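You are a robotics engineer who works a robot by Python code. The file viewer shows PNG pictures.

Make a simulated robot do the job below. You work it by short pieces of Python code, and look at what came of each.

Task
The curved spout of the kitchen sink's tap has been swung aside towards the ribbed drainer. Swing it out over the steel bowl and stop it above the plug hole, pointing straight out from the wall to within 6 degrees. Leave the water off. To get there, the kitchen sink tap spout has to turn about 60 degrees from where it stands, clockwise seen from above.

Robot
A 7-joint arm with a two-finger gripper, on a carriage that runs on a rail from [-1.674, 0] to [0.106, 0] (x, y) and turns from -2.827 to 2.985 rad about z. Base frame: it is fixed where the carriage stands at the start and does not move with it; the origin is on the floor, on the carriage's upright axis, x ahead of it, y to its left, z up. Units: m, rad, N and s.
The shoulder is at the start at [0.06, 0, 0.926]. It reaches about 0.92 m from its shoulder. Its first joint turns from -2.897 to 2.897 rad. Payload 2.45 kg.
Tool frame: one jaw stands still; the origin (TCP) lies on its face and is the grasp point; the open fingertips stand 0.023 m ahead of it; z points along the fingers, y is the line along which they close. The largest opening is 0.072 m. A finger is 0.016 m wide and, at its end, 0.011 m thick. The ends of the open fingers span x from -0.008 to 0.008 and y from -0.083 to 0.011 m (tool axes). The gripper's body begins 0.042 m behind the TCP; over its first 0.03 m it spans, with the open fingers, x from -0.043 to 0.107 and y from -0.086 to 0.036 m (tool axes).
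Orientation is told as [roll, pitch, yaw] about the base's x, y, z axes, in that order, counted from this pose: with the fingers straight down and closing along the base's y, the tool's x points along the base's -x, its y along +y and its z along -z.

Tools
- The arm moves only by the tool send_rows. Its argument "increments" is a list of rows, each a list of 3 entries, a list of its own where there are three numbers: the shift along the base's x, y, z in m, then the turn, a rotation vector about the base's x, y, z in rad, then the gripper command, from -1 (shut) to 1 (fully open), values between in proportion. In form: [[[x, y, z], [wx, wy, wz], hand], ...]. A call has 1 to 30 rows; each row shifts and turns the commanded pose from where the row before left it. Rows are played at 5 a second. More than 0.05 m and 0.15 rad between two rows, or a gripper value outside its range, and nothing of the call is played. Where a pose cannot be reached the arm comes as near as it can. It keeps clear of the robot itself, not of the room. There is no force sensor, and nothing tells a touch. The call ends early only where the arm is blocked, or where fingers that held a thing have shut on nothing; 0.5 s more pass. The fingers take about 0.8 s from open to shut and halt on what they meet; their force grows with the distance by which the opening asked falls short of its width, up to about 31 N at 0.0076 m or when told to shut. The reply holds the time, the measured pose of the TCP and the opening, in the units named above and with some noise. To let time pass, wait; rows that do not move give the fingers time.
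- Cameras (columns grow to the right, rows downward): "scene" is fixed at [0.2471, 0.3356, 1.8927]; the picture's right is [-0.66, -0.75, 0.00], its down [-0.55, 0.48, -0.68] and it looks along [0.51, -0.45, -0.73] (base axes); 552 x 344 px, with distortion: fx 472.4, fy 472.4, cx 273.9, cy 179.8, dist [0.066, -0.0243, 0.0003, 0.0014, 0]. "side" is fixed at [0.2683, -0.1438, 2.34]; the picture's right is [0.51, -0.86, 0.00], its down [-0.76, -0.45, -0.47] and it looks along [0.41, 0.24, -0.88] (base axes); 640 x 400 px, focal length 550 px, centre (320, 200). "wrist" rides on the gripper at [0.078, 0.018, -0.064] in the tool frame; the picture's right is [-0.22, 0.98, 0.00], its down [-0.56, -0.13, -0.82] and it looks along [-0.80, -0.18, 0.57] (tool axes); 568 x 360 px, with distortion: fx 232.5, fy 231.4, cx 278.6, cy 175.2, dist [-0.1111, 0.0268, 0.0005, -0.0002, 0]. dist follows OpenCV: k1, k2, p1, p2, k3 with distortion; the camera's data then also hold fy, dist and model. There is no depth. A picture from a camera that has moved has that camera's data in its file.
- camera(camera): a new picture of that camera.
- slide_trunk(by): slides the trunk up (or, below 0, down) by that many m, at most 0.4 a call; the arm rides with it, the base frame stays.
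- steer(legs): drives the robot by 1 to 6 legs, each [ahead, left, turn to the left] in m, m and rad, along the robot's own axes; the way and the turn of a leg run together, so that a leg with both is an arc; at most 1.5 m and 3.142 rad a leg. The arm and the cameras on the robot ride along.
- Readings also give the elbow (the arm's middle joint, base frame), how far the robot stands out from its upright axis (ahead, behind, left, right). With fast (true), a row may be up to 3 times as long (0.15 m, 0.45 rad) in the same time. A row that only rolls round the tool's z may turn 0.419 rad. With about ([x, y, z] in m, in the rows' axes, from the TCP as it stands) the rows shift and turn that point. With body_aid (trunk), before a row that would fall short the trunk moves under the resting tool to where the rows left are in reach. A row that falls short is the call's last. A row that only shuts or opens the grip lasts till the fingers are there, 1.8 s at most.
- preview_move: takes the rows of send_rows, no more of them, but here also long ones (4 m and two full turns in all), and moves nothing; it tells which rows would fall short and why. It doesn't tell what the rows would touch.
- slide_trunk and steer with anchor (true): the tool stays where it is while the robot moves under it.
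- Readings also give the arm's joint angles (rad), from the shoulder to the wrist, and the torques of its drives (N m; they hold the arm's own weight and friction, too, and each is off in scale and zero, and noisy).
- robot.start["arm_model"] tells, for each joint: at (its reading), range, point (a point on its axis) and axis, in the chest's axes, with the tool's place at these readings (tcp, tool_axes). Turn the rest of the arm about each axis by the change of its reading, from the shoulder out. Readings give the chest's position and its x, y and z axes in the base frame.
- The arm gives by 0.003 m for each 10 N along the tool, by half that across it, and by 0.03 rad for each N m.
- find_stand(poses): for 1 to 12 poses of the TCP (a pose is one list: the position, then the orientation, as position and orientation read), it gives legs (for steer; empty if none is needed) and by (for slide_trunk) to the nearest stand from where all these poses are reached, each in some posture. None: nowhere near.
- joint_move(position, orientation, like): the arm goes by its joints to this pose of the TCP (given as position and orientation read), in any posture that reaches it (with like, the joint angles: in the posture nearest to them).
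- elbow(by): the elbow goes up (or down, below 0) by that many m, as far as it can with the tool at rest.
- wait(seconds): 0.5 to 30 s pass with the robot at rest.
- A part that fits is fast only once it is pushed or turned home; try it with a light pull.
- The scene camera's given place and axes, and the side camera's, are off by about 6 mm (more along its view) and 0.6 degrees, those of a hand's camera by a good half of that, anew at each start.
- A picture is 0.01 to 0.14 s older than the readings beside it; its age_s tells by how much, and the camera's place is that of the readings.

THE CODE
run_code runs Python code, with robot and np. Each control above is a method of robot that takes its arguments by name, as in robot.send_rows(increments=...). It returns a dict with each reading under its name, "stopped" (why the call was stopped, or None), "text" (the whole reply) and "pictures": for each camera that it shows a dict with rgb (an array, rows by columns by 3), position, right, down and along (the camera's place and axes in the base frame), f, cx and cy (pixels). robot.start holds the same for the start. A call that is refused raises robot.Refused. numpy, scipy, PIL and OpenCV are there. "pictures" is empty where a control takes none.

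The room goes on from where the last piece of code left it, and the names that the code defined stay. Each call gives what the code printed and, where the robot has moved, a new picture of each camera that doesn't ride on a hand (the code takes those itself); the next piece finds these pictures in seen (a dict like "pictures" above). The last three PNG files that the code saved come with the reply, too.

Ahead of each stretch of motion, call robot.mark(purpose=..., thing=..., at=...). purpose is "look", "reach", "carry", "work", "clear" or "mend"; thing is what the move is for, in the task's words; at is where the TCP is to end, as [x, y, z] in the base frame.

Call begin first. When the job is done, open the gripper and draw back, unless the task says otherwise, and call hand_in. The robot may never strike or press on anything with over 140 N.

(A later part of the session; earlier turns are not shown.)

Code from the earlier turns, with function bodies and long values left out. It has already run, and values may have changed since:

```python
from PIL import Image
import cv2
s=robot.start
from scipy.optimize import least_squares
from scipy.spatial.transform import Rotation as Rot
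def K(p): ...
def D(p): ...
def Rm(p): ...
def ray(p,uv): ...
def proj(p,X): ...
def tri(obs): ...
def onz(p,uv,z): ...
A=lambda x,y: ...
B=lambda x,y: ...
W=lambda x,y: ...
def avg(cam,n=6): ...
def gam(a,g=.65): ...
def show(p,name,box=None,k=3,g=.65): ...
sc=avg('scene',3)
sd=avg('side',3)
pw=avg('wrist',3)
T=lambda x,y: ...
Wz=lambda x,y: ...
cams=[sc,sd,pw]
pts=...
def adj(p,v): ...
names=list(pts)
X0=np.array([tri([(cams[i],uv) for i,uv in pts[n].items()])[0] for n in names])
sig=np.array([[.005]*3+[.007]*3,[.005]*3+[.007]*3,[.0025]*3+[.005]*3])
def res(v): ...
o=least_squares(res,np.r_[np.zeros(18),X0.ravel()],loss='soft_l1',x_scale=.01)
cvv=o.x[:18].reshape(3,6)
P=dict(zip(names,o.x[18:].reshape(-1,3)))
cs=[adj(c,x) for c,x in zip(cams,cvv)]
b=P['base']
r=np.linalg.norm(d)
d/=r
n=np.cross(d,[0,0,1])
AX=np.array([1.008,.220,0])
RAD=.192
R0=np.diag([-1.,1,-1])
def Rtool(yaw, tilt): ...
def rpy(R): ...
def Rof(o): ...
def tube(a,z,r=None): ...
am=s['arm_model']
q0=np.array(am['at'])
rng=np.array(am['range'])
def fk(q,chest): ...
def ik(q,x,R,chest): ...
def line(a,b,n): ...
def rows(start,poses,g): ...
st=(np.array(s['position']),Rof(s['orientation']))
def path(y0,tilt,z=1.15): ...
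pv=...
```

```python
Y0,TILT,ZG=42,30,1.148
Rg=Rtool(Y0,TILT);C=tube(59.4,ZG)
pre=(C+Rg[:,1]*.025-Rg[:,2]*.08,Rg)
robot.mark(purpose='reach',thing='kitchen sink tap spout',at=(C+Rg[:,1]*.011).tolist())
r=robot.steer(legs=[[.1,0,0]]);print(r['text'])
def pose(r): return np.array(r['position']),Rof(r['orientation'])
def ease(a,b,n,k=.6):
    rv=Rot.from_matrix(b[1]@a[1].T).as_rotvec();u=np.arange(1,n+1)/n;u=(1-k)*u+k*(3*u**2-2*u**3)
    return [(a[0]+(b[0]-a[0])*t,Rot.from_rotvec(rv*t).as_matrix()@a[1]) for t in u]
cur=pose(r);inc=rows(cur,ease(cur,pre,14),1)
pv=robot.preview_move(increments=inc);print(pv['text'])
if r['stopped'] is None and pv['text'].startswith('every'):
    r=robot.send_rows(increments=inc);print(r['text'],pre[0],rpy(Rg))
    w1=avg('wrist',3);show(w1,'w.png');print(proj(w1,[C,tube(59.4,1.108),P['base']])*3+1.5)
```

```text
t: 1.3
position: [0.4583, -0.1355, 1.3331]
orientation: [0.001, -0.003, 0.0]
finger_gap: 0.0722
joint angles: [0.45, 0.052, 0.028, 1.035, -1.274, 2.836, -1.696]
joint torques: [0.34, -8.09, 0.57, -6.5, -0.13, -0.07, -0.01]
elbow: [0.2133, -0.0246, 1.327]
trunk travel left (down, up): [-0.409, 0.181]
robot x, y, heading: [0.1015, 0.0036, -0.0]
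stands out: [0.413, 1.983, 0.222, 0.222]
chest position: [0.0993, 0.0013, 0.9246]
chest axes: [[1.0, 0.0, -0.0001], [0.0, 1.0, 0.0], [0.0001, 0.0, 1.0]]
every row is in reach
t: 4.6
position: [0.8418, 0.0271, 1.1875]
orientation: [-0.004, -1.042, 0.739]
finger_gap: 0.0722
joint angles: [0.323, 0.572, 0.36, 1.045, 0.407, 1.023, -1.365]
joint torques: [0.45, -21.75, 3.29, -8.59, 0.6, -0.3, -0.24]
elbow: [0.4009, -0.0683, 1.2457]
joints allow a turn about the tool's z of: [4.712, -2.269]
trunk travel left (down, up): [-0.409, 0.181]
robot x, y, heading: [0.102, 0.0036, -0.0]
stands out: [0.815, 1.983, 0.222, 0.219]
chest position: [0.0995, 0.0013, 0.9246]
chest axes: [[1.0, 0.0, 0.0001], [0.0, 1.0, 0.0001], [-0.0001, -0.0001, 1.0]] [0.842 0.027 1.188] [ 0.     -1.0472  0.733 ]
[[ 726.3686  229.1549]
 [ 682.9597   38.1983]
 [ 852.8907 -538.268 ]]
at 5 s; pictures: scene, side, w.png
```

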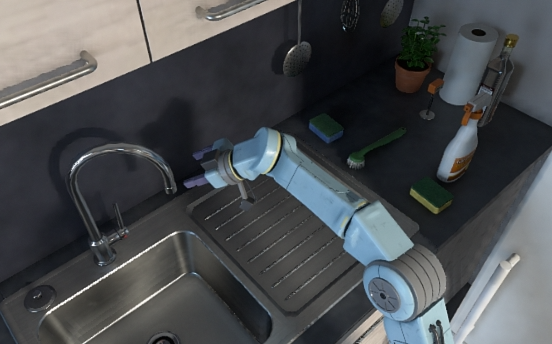

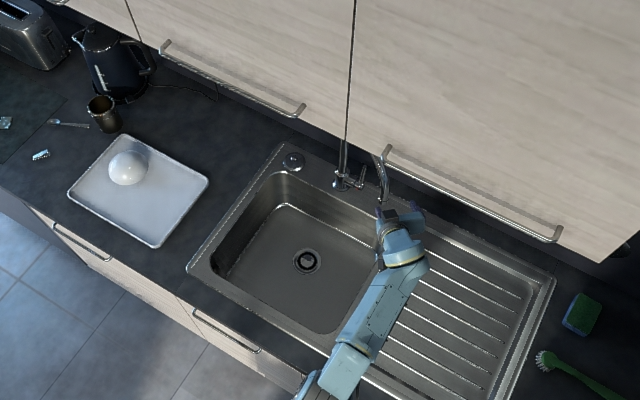

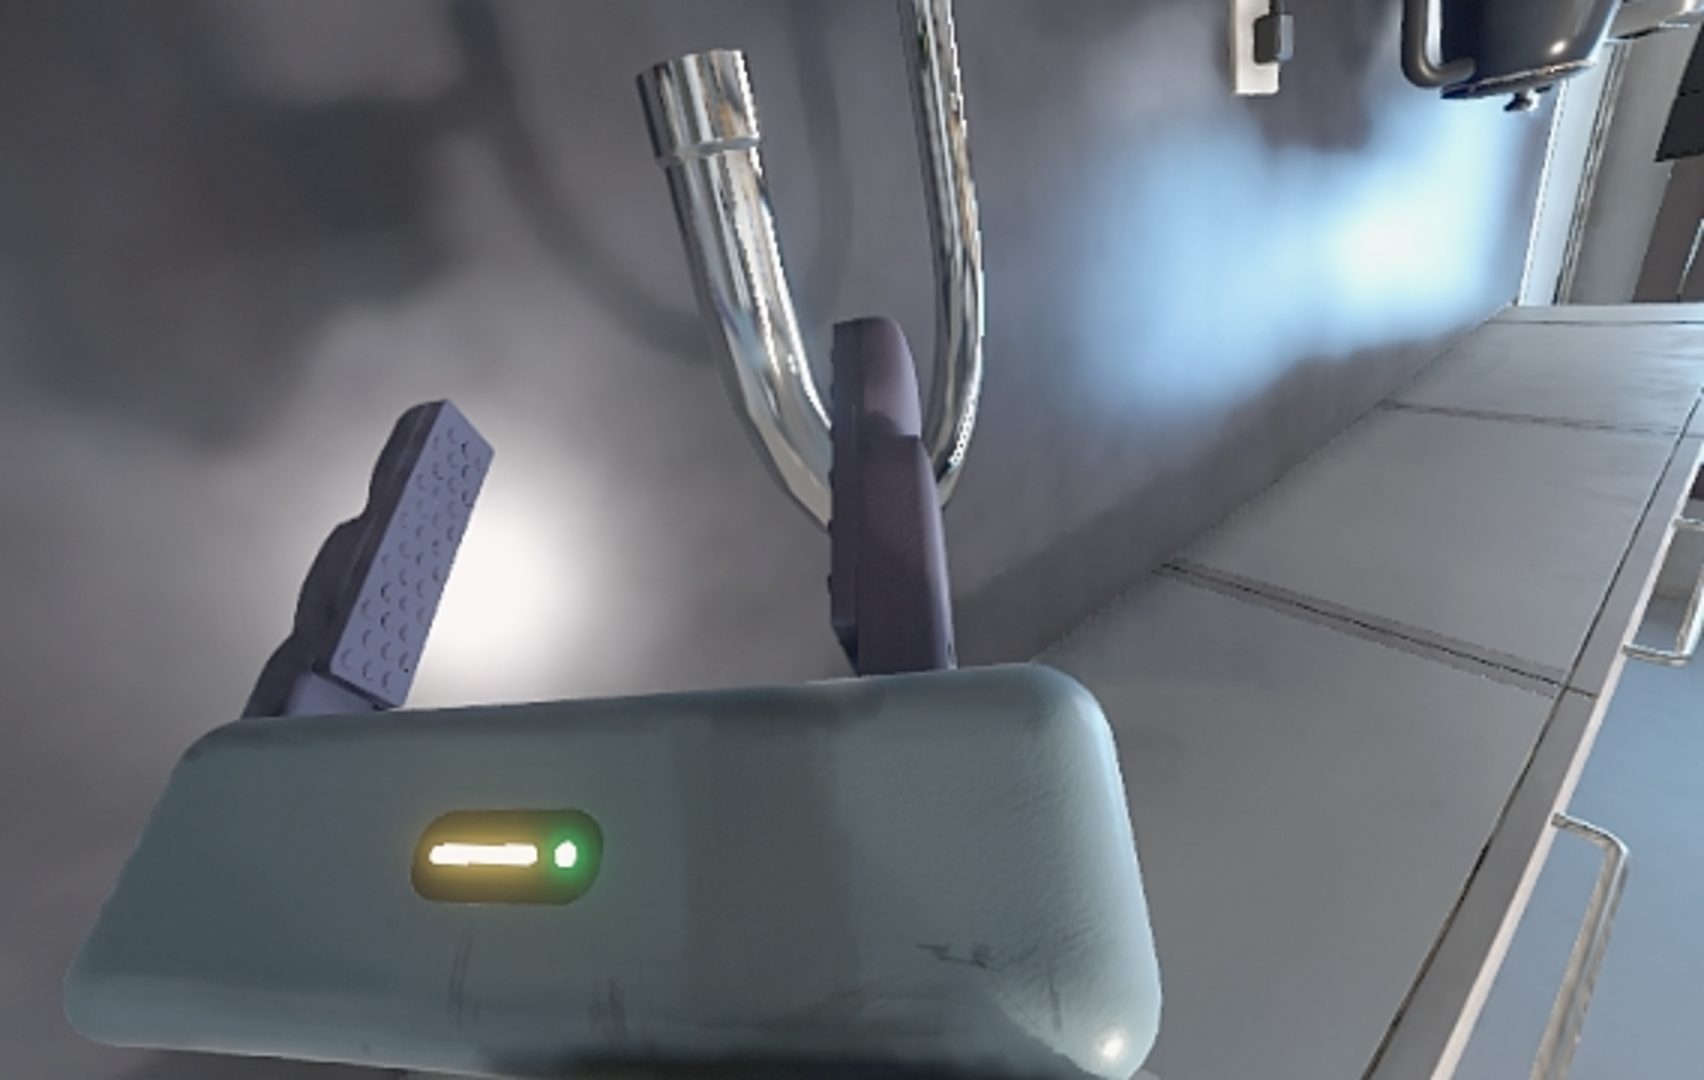

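```python
def spout(m,a=None):
    x,y,a0,R,zc,zt=m[:6];a=np.radians(a0 if a is None else a);d=np.array([-np.cos(a),-np.sin(a),0]);o=np.array([x,y,0]);ez=np.array([0,0,1.])
    L=[o+ez*z for z in np.linspace(.9,zc,30)[:-1]]+[o+d*R/2*(1-np.cos(t))+ez*(zc+R/2*np.sin(t)) for t in np.linspace(0,np.pi,50)]+[o+d*R+ez*z for z in np.linspace(zc,zt,8)[1:]]
    return np.array(L)
def rd(p,uv,L):
    o,d=ray(p,uv);V=L-o;V=V-np.outer(V@d,d);a=V[:-1];e=V[1:]-a;t=np.clip(-(a*e).sum(1)/(e*e).sum(1),0,1)
    return np.linalg.norm(a+t[:,None]*e,axis=1).min()
edges=[T(*u) for u in [(668,175),(762,160),(690,260),(781,245),(716,350),(800,330),(750,437),(822,390),(785,487),(898,8),(953,8),(916,130),(971,130),(932,250),(984,250),(937,340),(984,345),(972,440)]]
cl0=[A(*u) for u in [(378,590),(320,465),(270,345),(262,280),(295,215),(380,165),(490,142),(600,160),(690,210),(735,270),(752,330)]]
cl2=[Wz(*u) for u in [(510,360),(590,570),(665,760),(675,880),(630,970),(560,990),(450,950),(350,865),(280,760),(245,660)]]
cl1=[B(*u) for u in [(493,290),(504,150),(745,450),(748,380),(728,290)]]
def res2(m):
    L=spout(m);w=adj(w1,m[7:13])
    r=[(rd(w,u,L)-m[6])/.0007 for u in edges]
    for c,us in [(cs[0],cl0),(cs[2],cl2),(cs[1],cl1)]: r+=[rd(c,u,L)/.003 for u in us]
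    r+=list((proj(w,L[-1])[0]-T(690,64))/1.)
    r+=list((m[:2]-P['base'][:2])/.003)
    return np.r_[r,m[7:13]/sig[2]]
o2=least_squares(res2,np.r_[1.008,.22,59.4,.192,1.16,1.11,.011,np.zeros(6)],x_scale=np.r_[.01,.01,3,[.01]*10],loss='soft_l1')
M=o2.x;print(M,o2.fun.round(1));print(spout(M)[-1],C)
def overlay(p,L,name,box=None,k=3):
    im=gam(p['rgb']);x0=y0=0
    if box: x0,y0=box[:2];im=im[box[1]:box[3],box[0]:box[2]]
    im=cv2.resize(im,None,fx=k,fy=k,interpolation=cv2.INTER_CUBIC)
    for u in proj(p,L): cv2.circle(im,(int((u[0]+.5-x0)*k),int((u[1]+.5-y0)*k)),2,(255,0,0),-1)
    Image.fromarray(im).save(name)
overlay(adj(w1,M[7:]),spout(M)[15:],'w.png')
# where the finger pads project in the hand camera
x,R=pose(r)
print(proj(w1,[x+R@np.array(v) for v in [(.008,0,.023),(-.008,0,.023),(.008,-.072,.023),(-.008,-.072,.023)]])*3+1.5)
```

```text
[ 1.007   0.2194 60.3654  0.1894  1.1615  1.113   0.0112 -0.0007 -0.0027
  0.0008  0.0019  0.0004  0.0002] [-0.6 -0.6 -0.9 -0.2 -1.1 -0.5  0.2 -0.1 -0.3  0.5  0.2  0.7  1.5  1.3
  0.9 -0.2 -0.4  0.1  0.4  0.2  0.5  0.7  0.3  0.4  0.1  0.2  0.2  0.4
  0.7  0.5  0.2  0.5  0.2  0.7  0.5  0.1  0.   0.2  0.4  0.   0.2  0.5
  0.1  0.4  0.5 -0.1 -0.6 -0.  -0.3 -1.1  0.3  0.4  0.1  0. ]
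[0.9133 0.0548 1.113 ] [0.9103 0.0547 1.148 ]
[[822.259  342.0634]
 [843.3447 410.7056]
 [442.339  414.8889]
 [492.8515 468.7783]]
at 5 s; pictures: w.png
```

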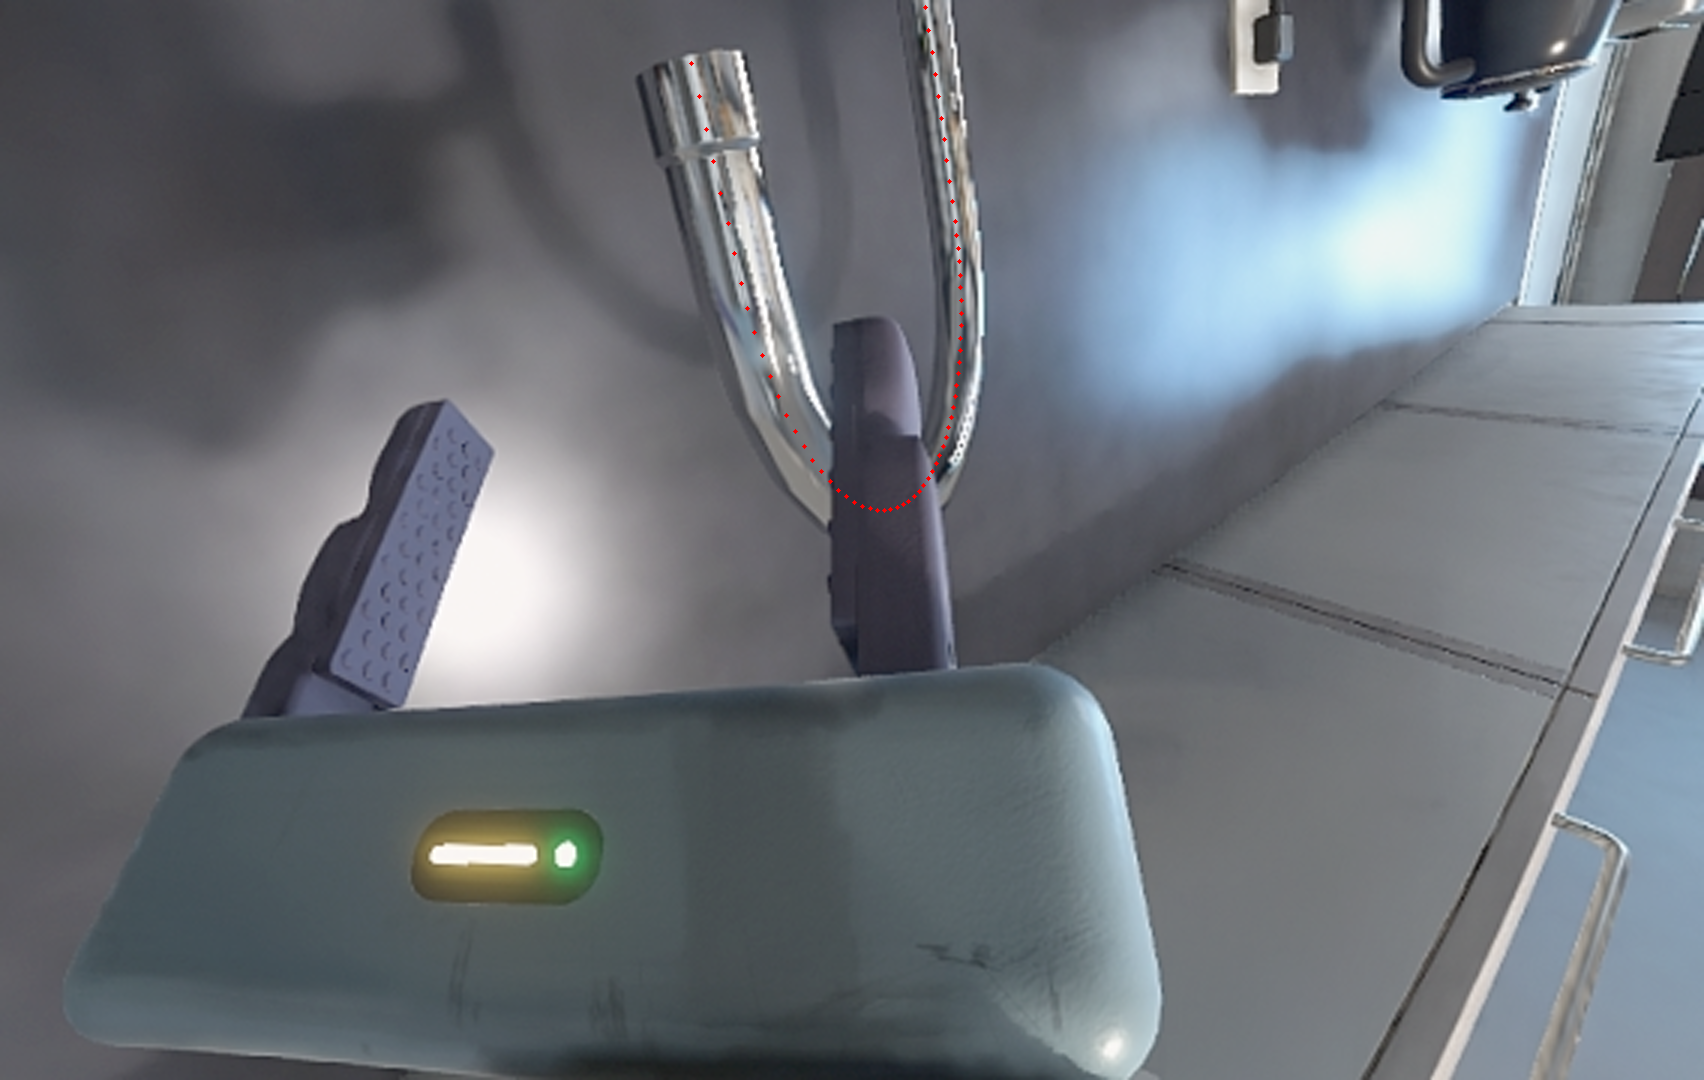

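```python
AX=np.array([1.007,.2195,0]);RAD=.19;A0=60.3;ZG=1.153
C=tube(A0,ZG);G=C+Rg[:,1]*.0135-Rg[:,2]*.004
robot.mark(purpose='reach',thing='kitchen sink tap spout',at=G.tolist())
cur=(np.array(r['position']),Rg);dl=Rg.T@(G-cur[0])
ps=[(cur[0]+Rg@(dl*[t,ty,t]),Rg) for t,ty in [(.22,0),(.52,.12),(.78,.4),(.94,.78),(1,1)]]
inc=rows(cur,ps,[1,1,.8,.55,.3])+[[[0,0,0],[0,0,0],-1]]
r=robot.send_rows(increments=inc);print(r['text'],G)
w2=avg('wrist',2);show(w2,'w.png',k=2);show(avg('scene',2),'a.png',(40,110,300,300),4)
```

```text
t: 6.5
position: [0.9024, 0.0621, 1.1543]
orientation: [0.002, -1.046, 0.727]
finger_gap: 0.0229
joint angles: [0.183, 0.761, 0.304, 0.789, 0.326, 1.025, -1.264]
joint torques: [0.35, -25.28, 2.44, -8.78, 0.53, -0.21, -0.2]
elbow: [0.4664, -0.0427, 1.1948]
joints allow a turn about the tool's z of: [4.538, -2.094]
trunk travel left (down, up): [-0.409, 0.181]
robot x, y, heading: [0.102, 0.0036, -0.0]
stands out: [0.843, 1.983, 0.222, 0.219]
chest position: [0.0997, 0.0013, 0.9246]
chest axes: [[1.0, 0.0, 0.0], [0.0, 1.0, 0.0], [0.0, 0.0, 1.0]] [0.9013 0.0622 1.155 ]
at 7 s; pictures: scene, side, w.png, a.png
```

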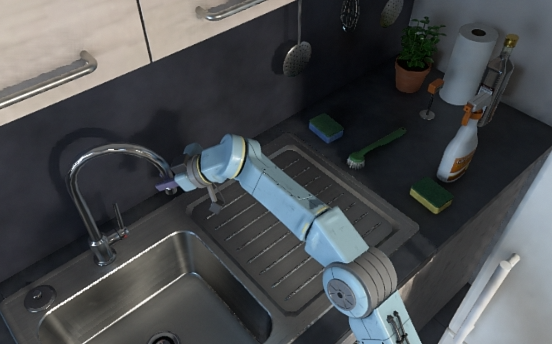

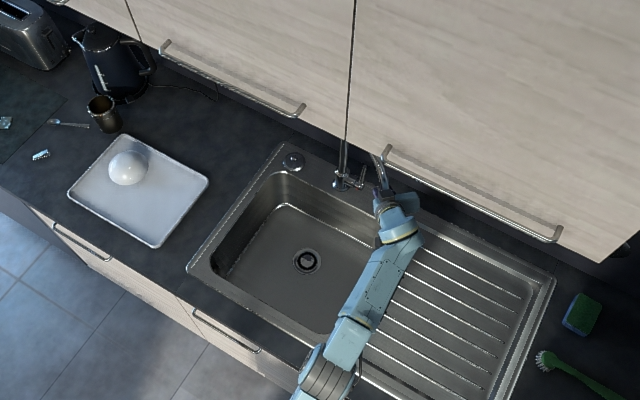

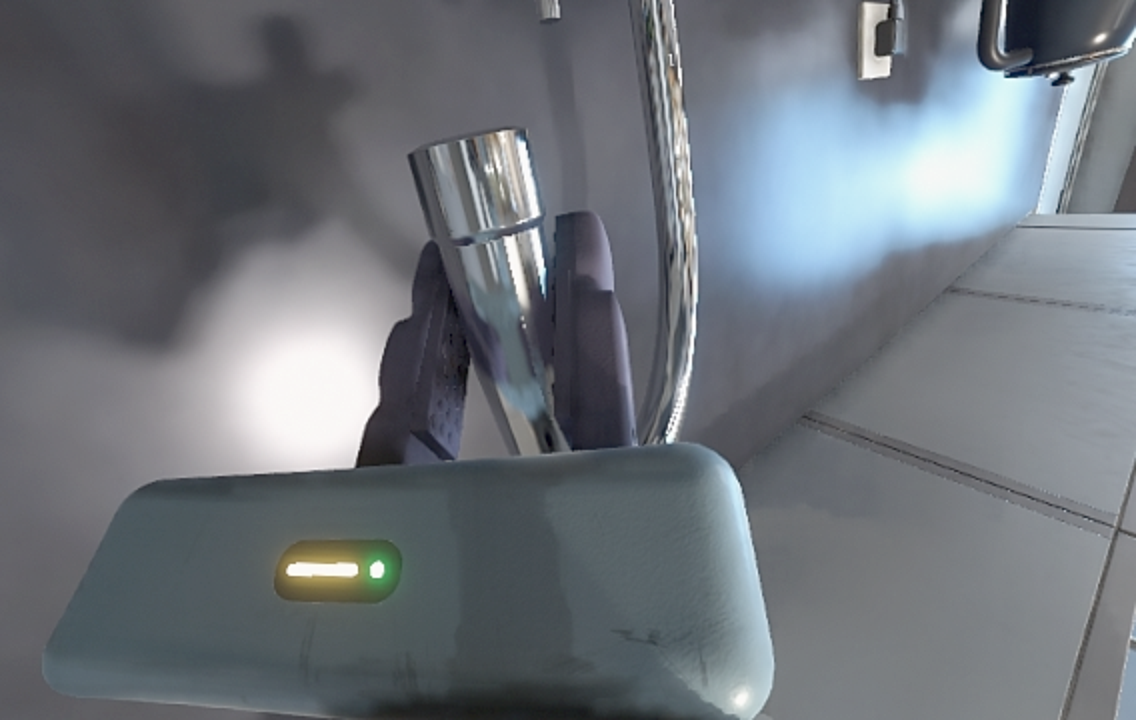

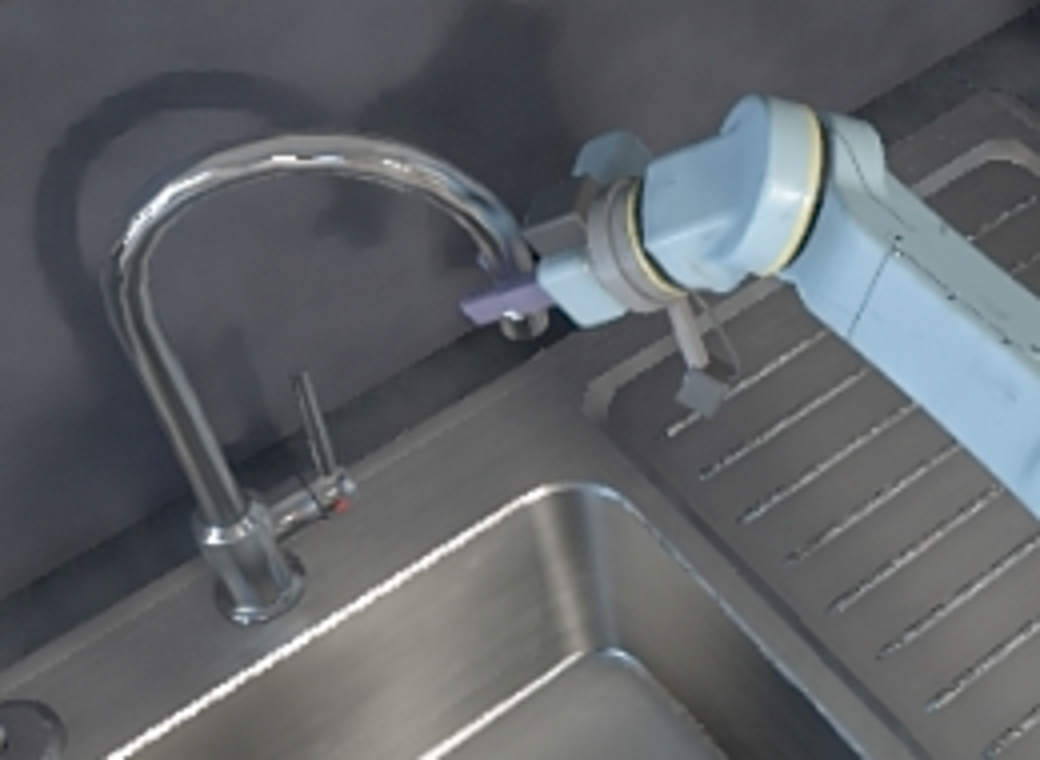

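```python
cur=pose(r);c=cur[0]-cur[1][:,1]*.0115+cur[1][:,2]*.004;v=c-AX
a=np.arctan2(-v[1],-v[0]);print(np.degrees(a),np.hypot(v[0],v[1]))
n=15;u=np.arange(1,n+1)/n;u=.3*u+.7*(3*u**2-2*u**3)
ps=[]
for t in u:
    Rz=Rot.from_rotvec([0,0,-a*t]).as_matrix();ps.append((AX+Rz@(cur[0]-AX),Rz@cur[1]))
inc=rows(cur,ps,-1);pv=robot.preview_move(increments=inc);print(pv['text'])
if pv['text'].startswith('every'):
    robot.mark(purpose='work',thing='kitchen sink tap spout',at=ps[-1][0].tolist())
    r=robot.send_rows(increments=inc);print(r['text'],ps[-1][0],rpy(ps[-1][1]))
    w3=avg('wrist',2);show(w3,'w.png',k=2)
    overlay(adj(avg('scene',2),cvv[0]),spout(M,0),'a.png',(20,120,260,344),4)
    overlay(adj(avg('side',2),cvv[1]),spout(M,0),'b.png',(250,110,420,300),5)
```

```text
60.03562496095221 0.18892493828625978
every row is in reach
t: 9.8
position: [0.8184, 0.2304, 1.155]
orientation: [0.002, -1.049, -0.326]
finger_gap: 0.0229
joint angles: [-1.007, 0.785, -1.126, 1.103, -0.066, 0.792, 0.445]
joint torques: [-1.11, -20.82, -4.37, -7.42, -0.3, -0.41, -0.31]
elbow: [0.346, 0.2305, 1.2008]
joints allow a turn about the tool's z of: [3.316, -3.84]
trunk travel left (down, up): [-0.409, 0.181]
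robot x, y, heading: [0.102, 0.0036, -0.0]
stands out: [0.744, 1.983, 0.342, 0.218]
chest position: [0.0998, 0.0013, 0.9247]
chest axes: [[1.0, -0.0001, -0.0002], [0.0001, 1.0, 0.0], [0.0002, 0.0, 1.0]] [0.8184 0.2315 1.1543] [ 0.002  -1.046  -0.3208]
at 10 s; pictures: scene, side, w.png, a.png, b.png
```

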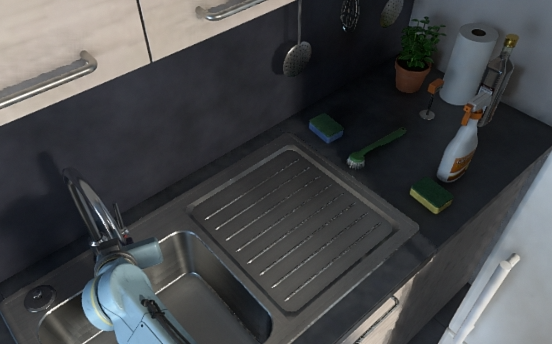

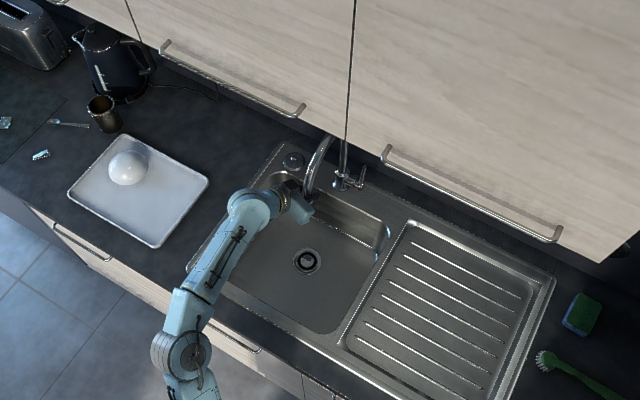

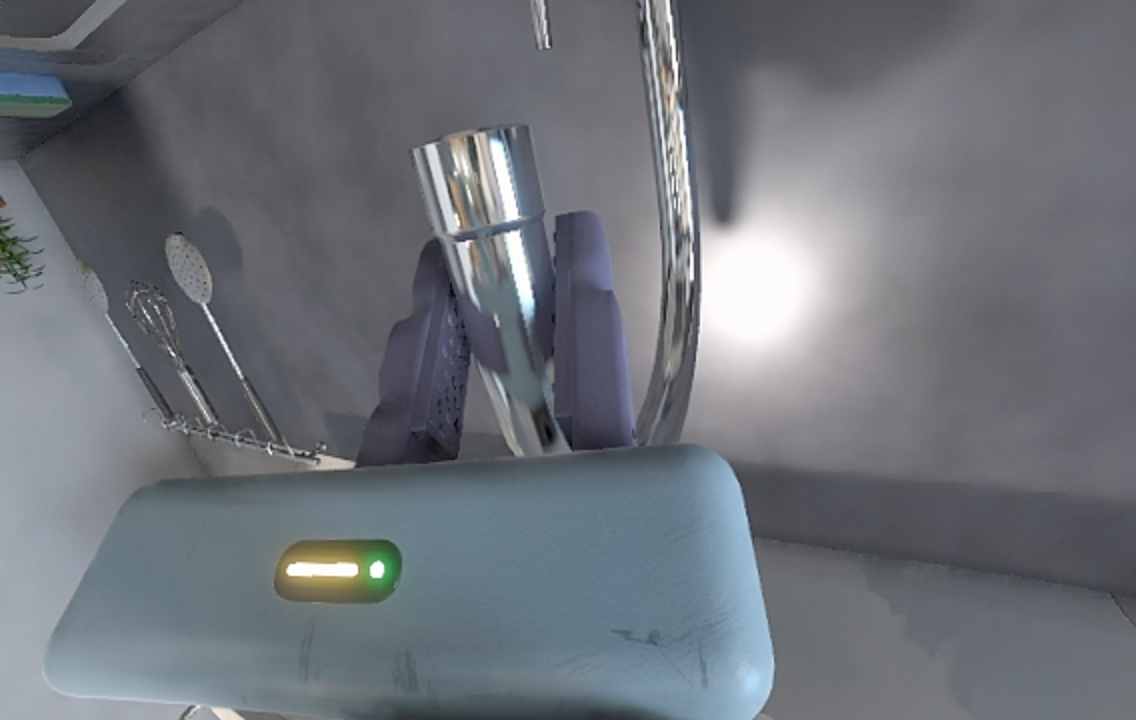

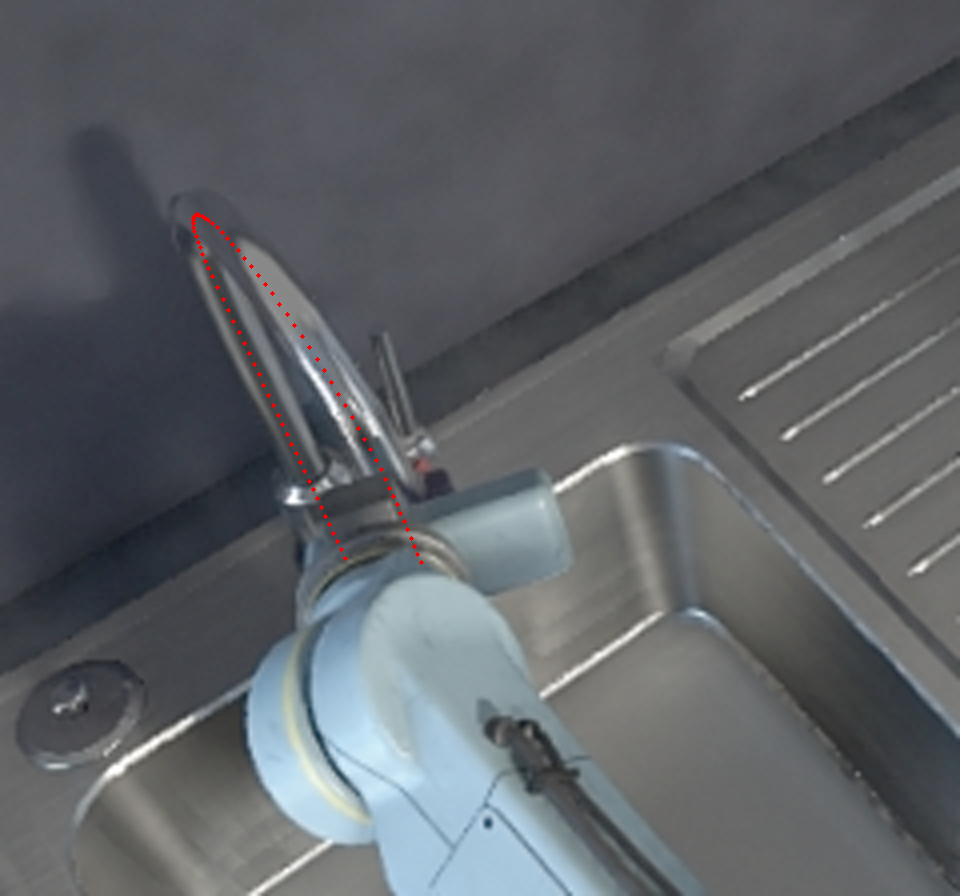

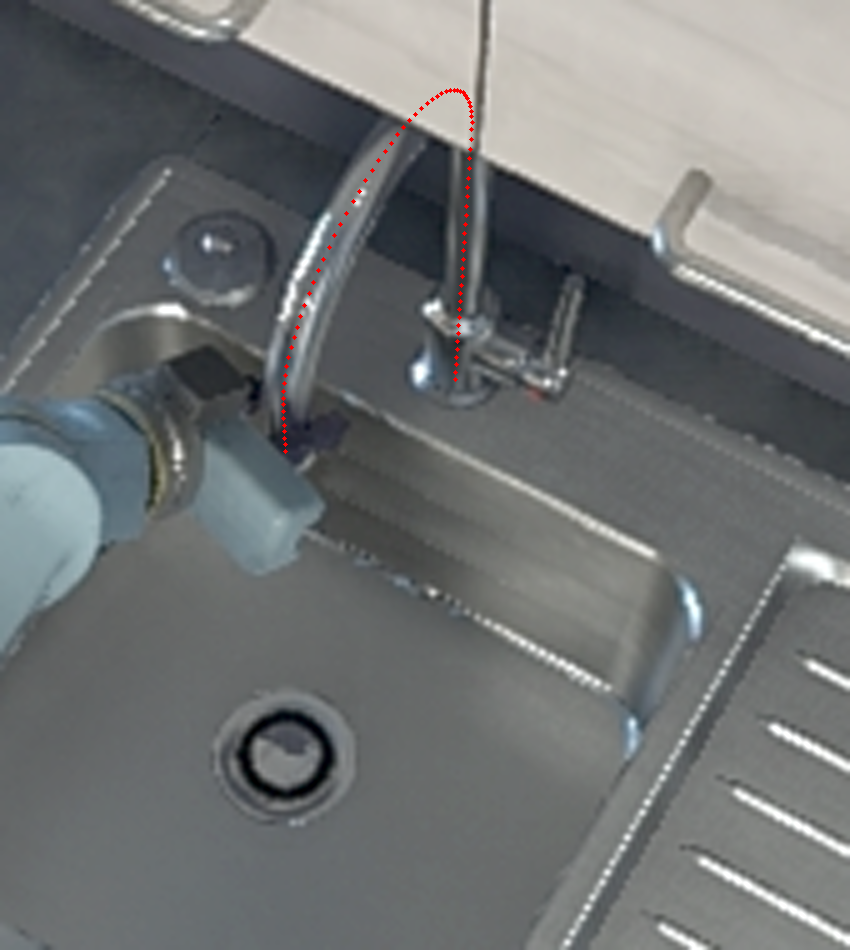

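```python
cur=pose(r);R=cur[1]
ps=[(cur[0]+R[:,1]*y-R[:,2]*z,R) for y,z in [(0,0),(.007,.006),(.014,.028),(.018,.062),(.02,.1),(.02,.13),(.02,.145)]]
inc=rows(cur,ps,1);inc[0]=[[0,0,0],[0,0,0],1]
pv=robot.preview_move(increments=inc);print(pv['text'])
if pv['text'].startswith('every'):
    robot.mark(purpose='clear',thing='kitchen sink tap spout',at=ps[-1][0].tolist())
    r=robot.send_rows(increments=inc);print(r['text'])
    w4=avg('wrist',2);overlay(adj(w4,np.zeros(6)),spout(M,0)[15:],'w.png',k=2)
    overlay(adj(avg('scene',2),cvv[0]),spout(M,0),'a.png',(20,120,260,344),4)
    sd4=adj(avg('side',2),cvv[1]);overlay(sd4,np.r_[spout(M,0),spout(M,6)[-8:],spout(M,-6)[-8:]],'b.png',(250,110,420,300),5)
```

```text
every row is in reach
t: 12.3
position: [0.7037, 0.2903, 1.2282]
orientation: [0.004, -1.049, -0.314]
finger_gap: 0.0718
joint angles: [-1.351, 0.667, -1.309, 1.176, -0.246, 0.995, 0.473]
joint torques: [0.73, -16.93, -5.32, -7.27, -0.74, -0.65, -0.27]
elbow: [0.2526, 0.2433, 1.2366]
joints allow a turn about the tool's z of: [3.491, -3.84]
trunk travel left (down, up): [-0.409, 0.181]
robot x, y, heading: [0.102, 0.0036, -0.0]
stands out: [0.631, 1.983, 0.401, 0.219]
chest position: [0.0997, 0.0013, 0.9246]
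chest axes: [[1.0, -0.0001, 0.0], [0.0001, 1.0, 0.0], [0.0, 0.0, 1.0]]
at 12 s; pictures: scene, side, w.png, a.png, b.png
```

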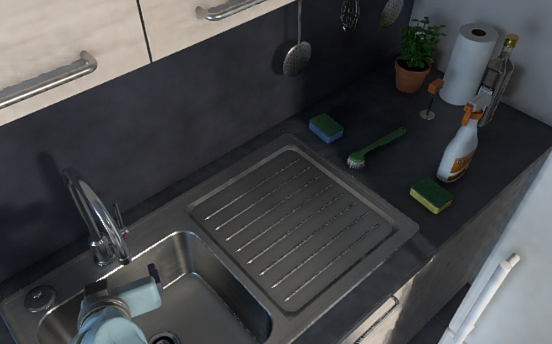

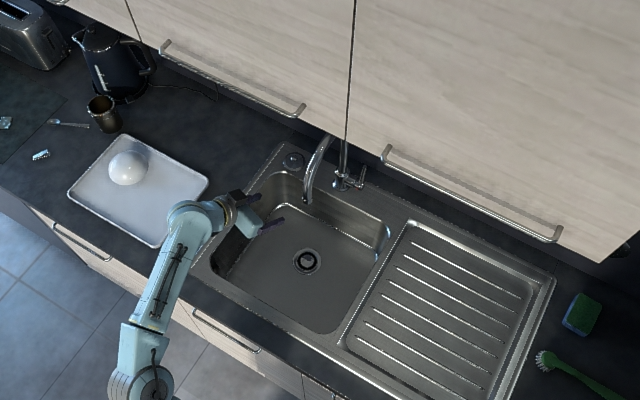

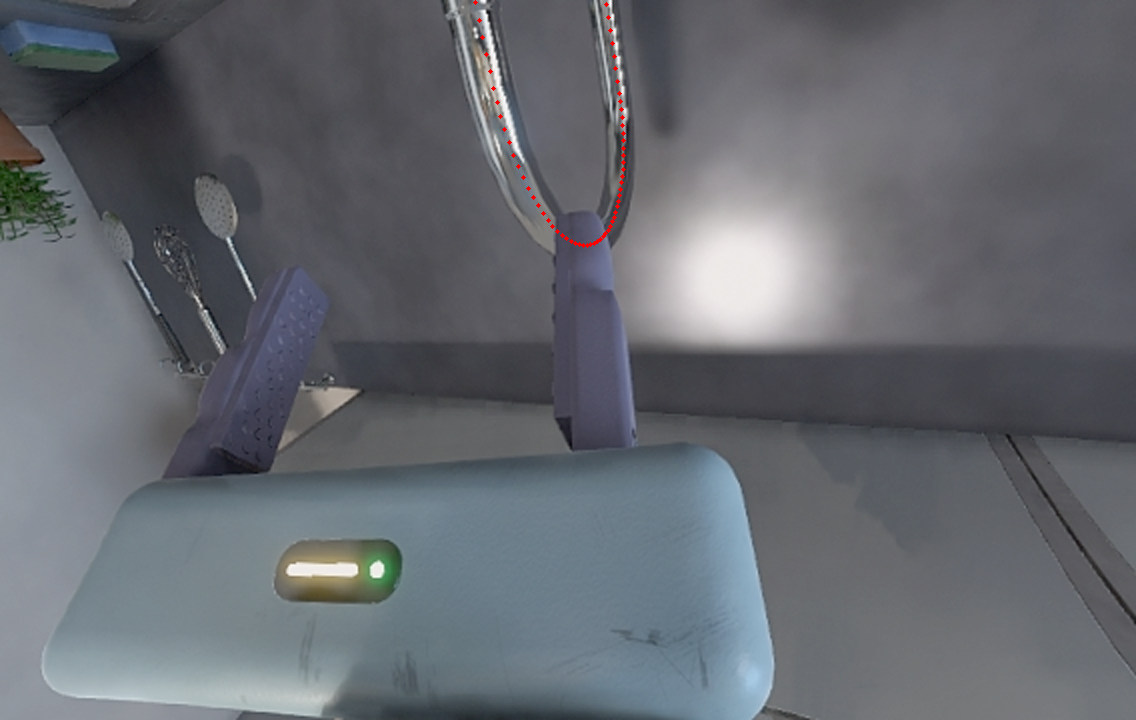

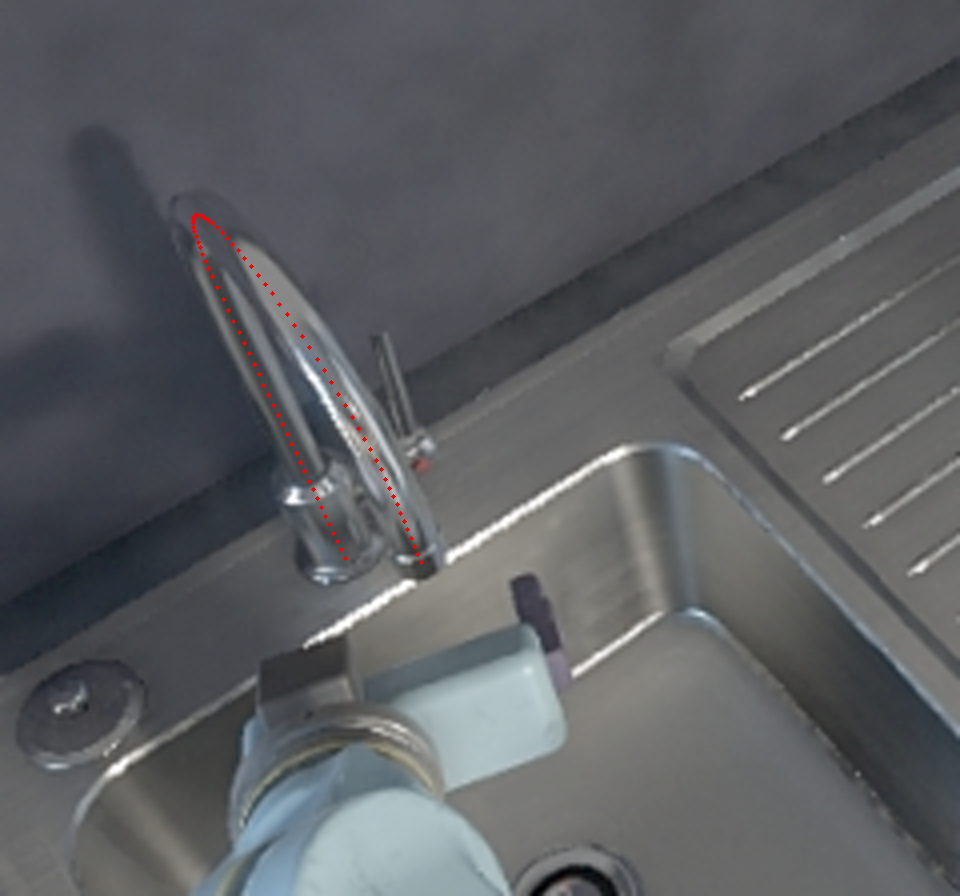

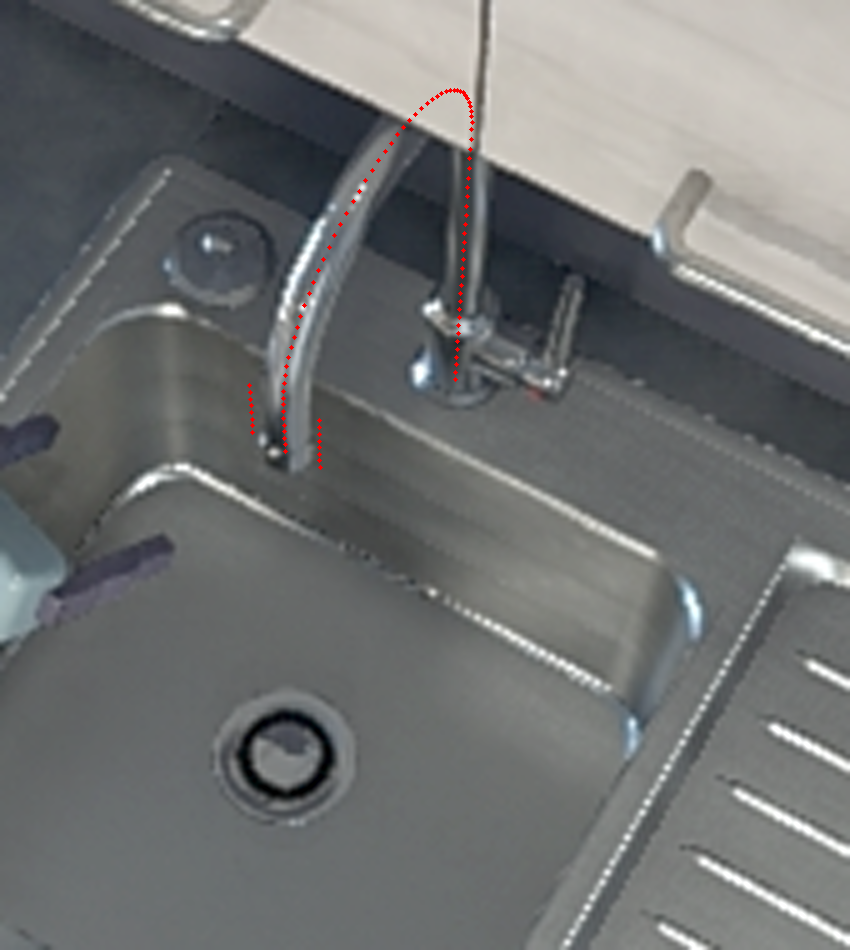

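Request:
hand_in()

```text
Handed in.
```

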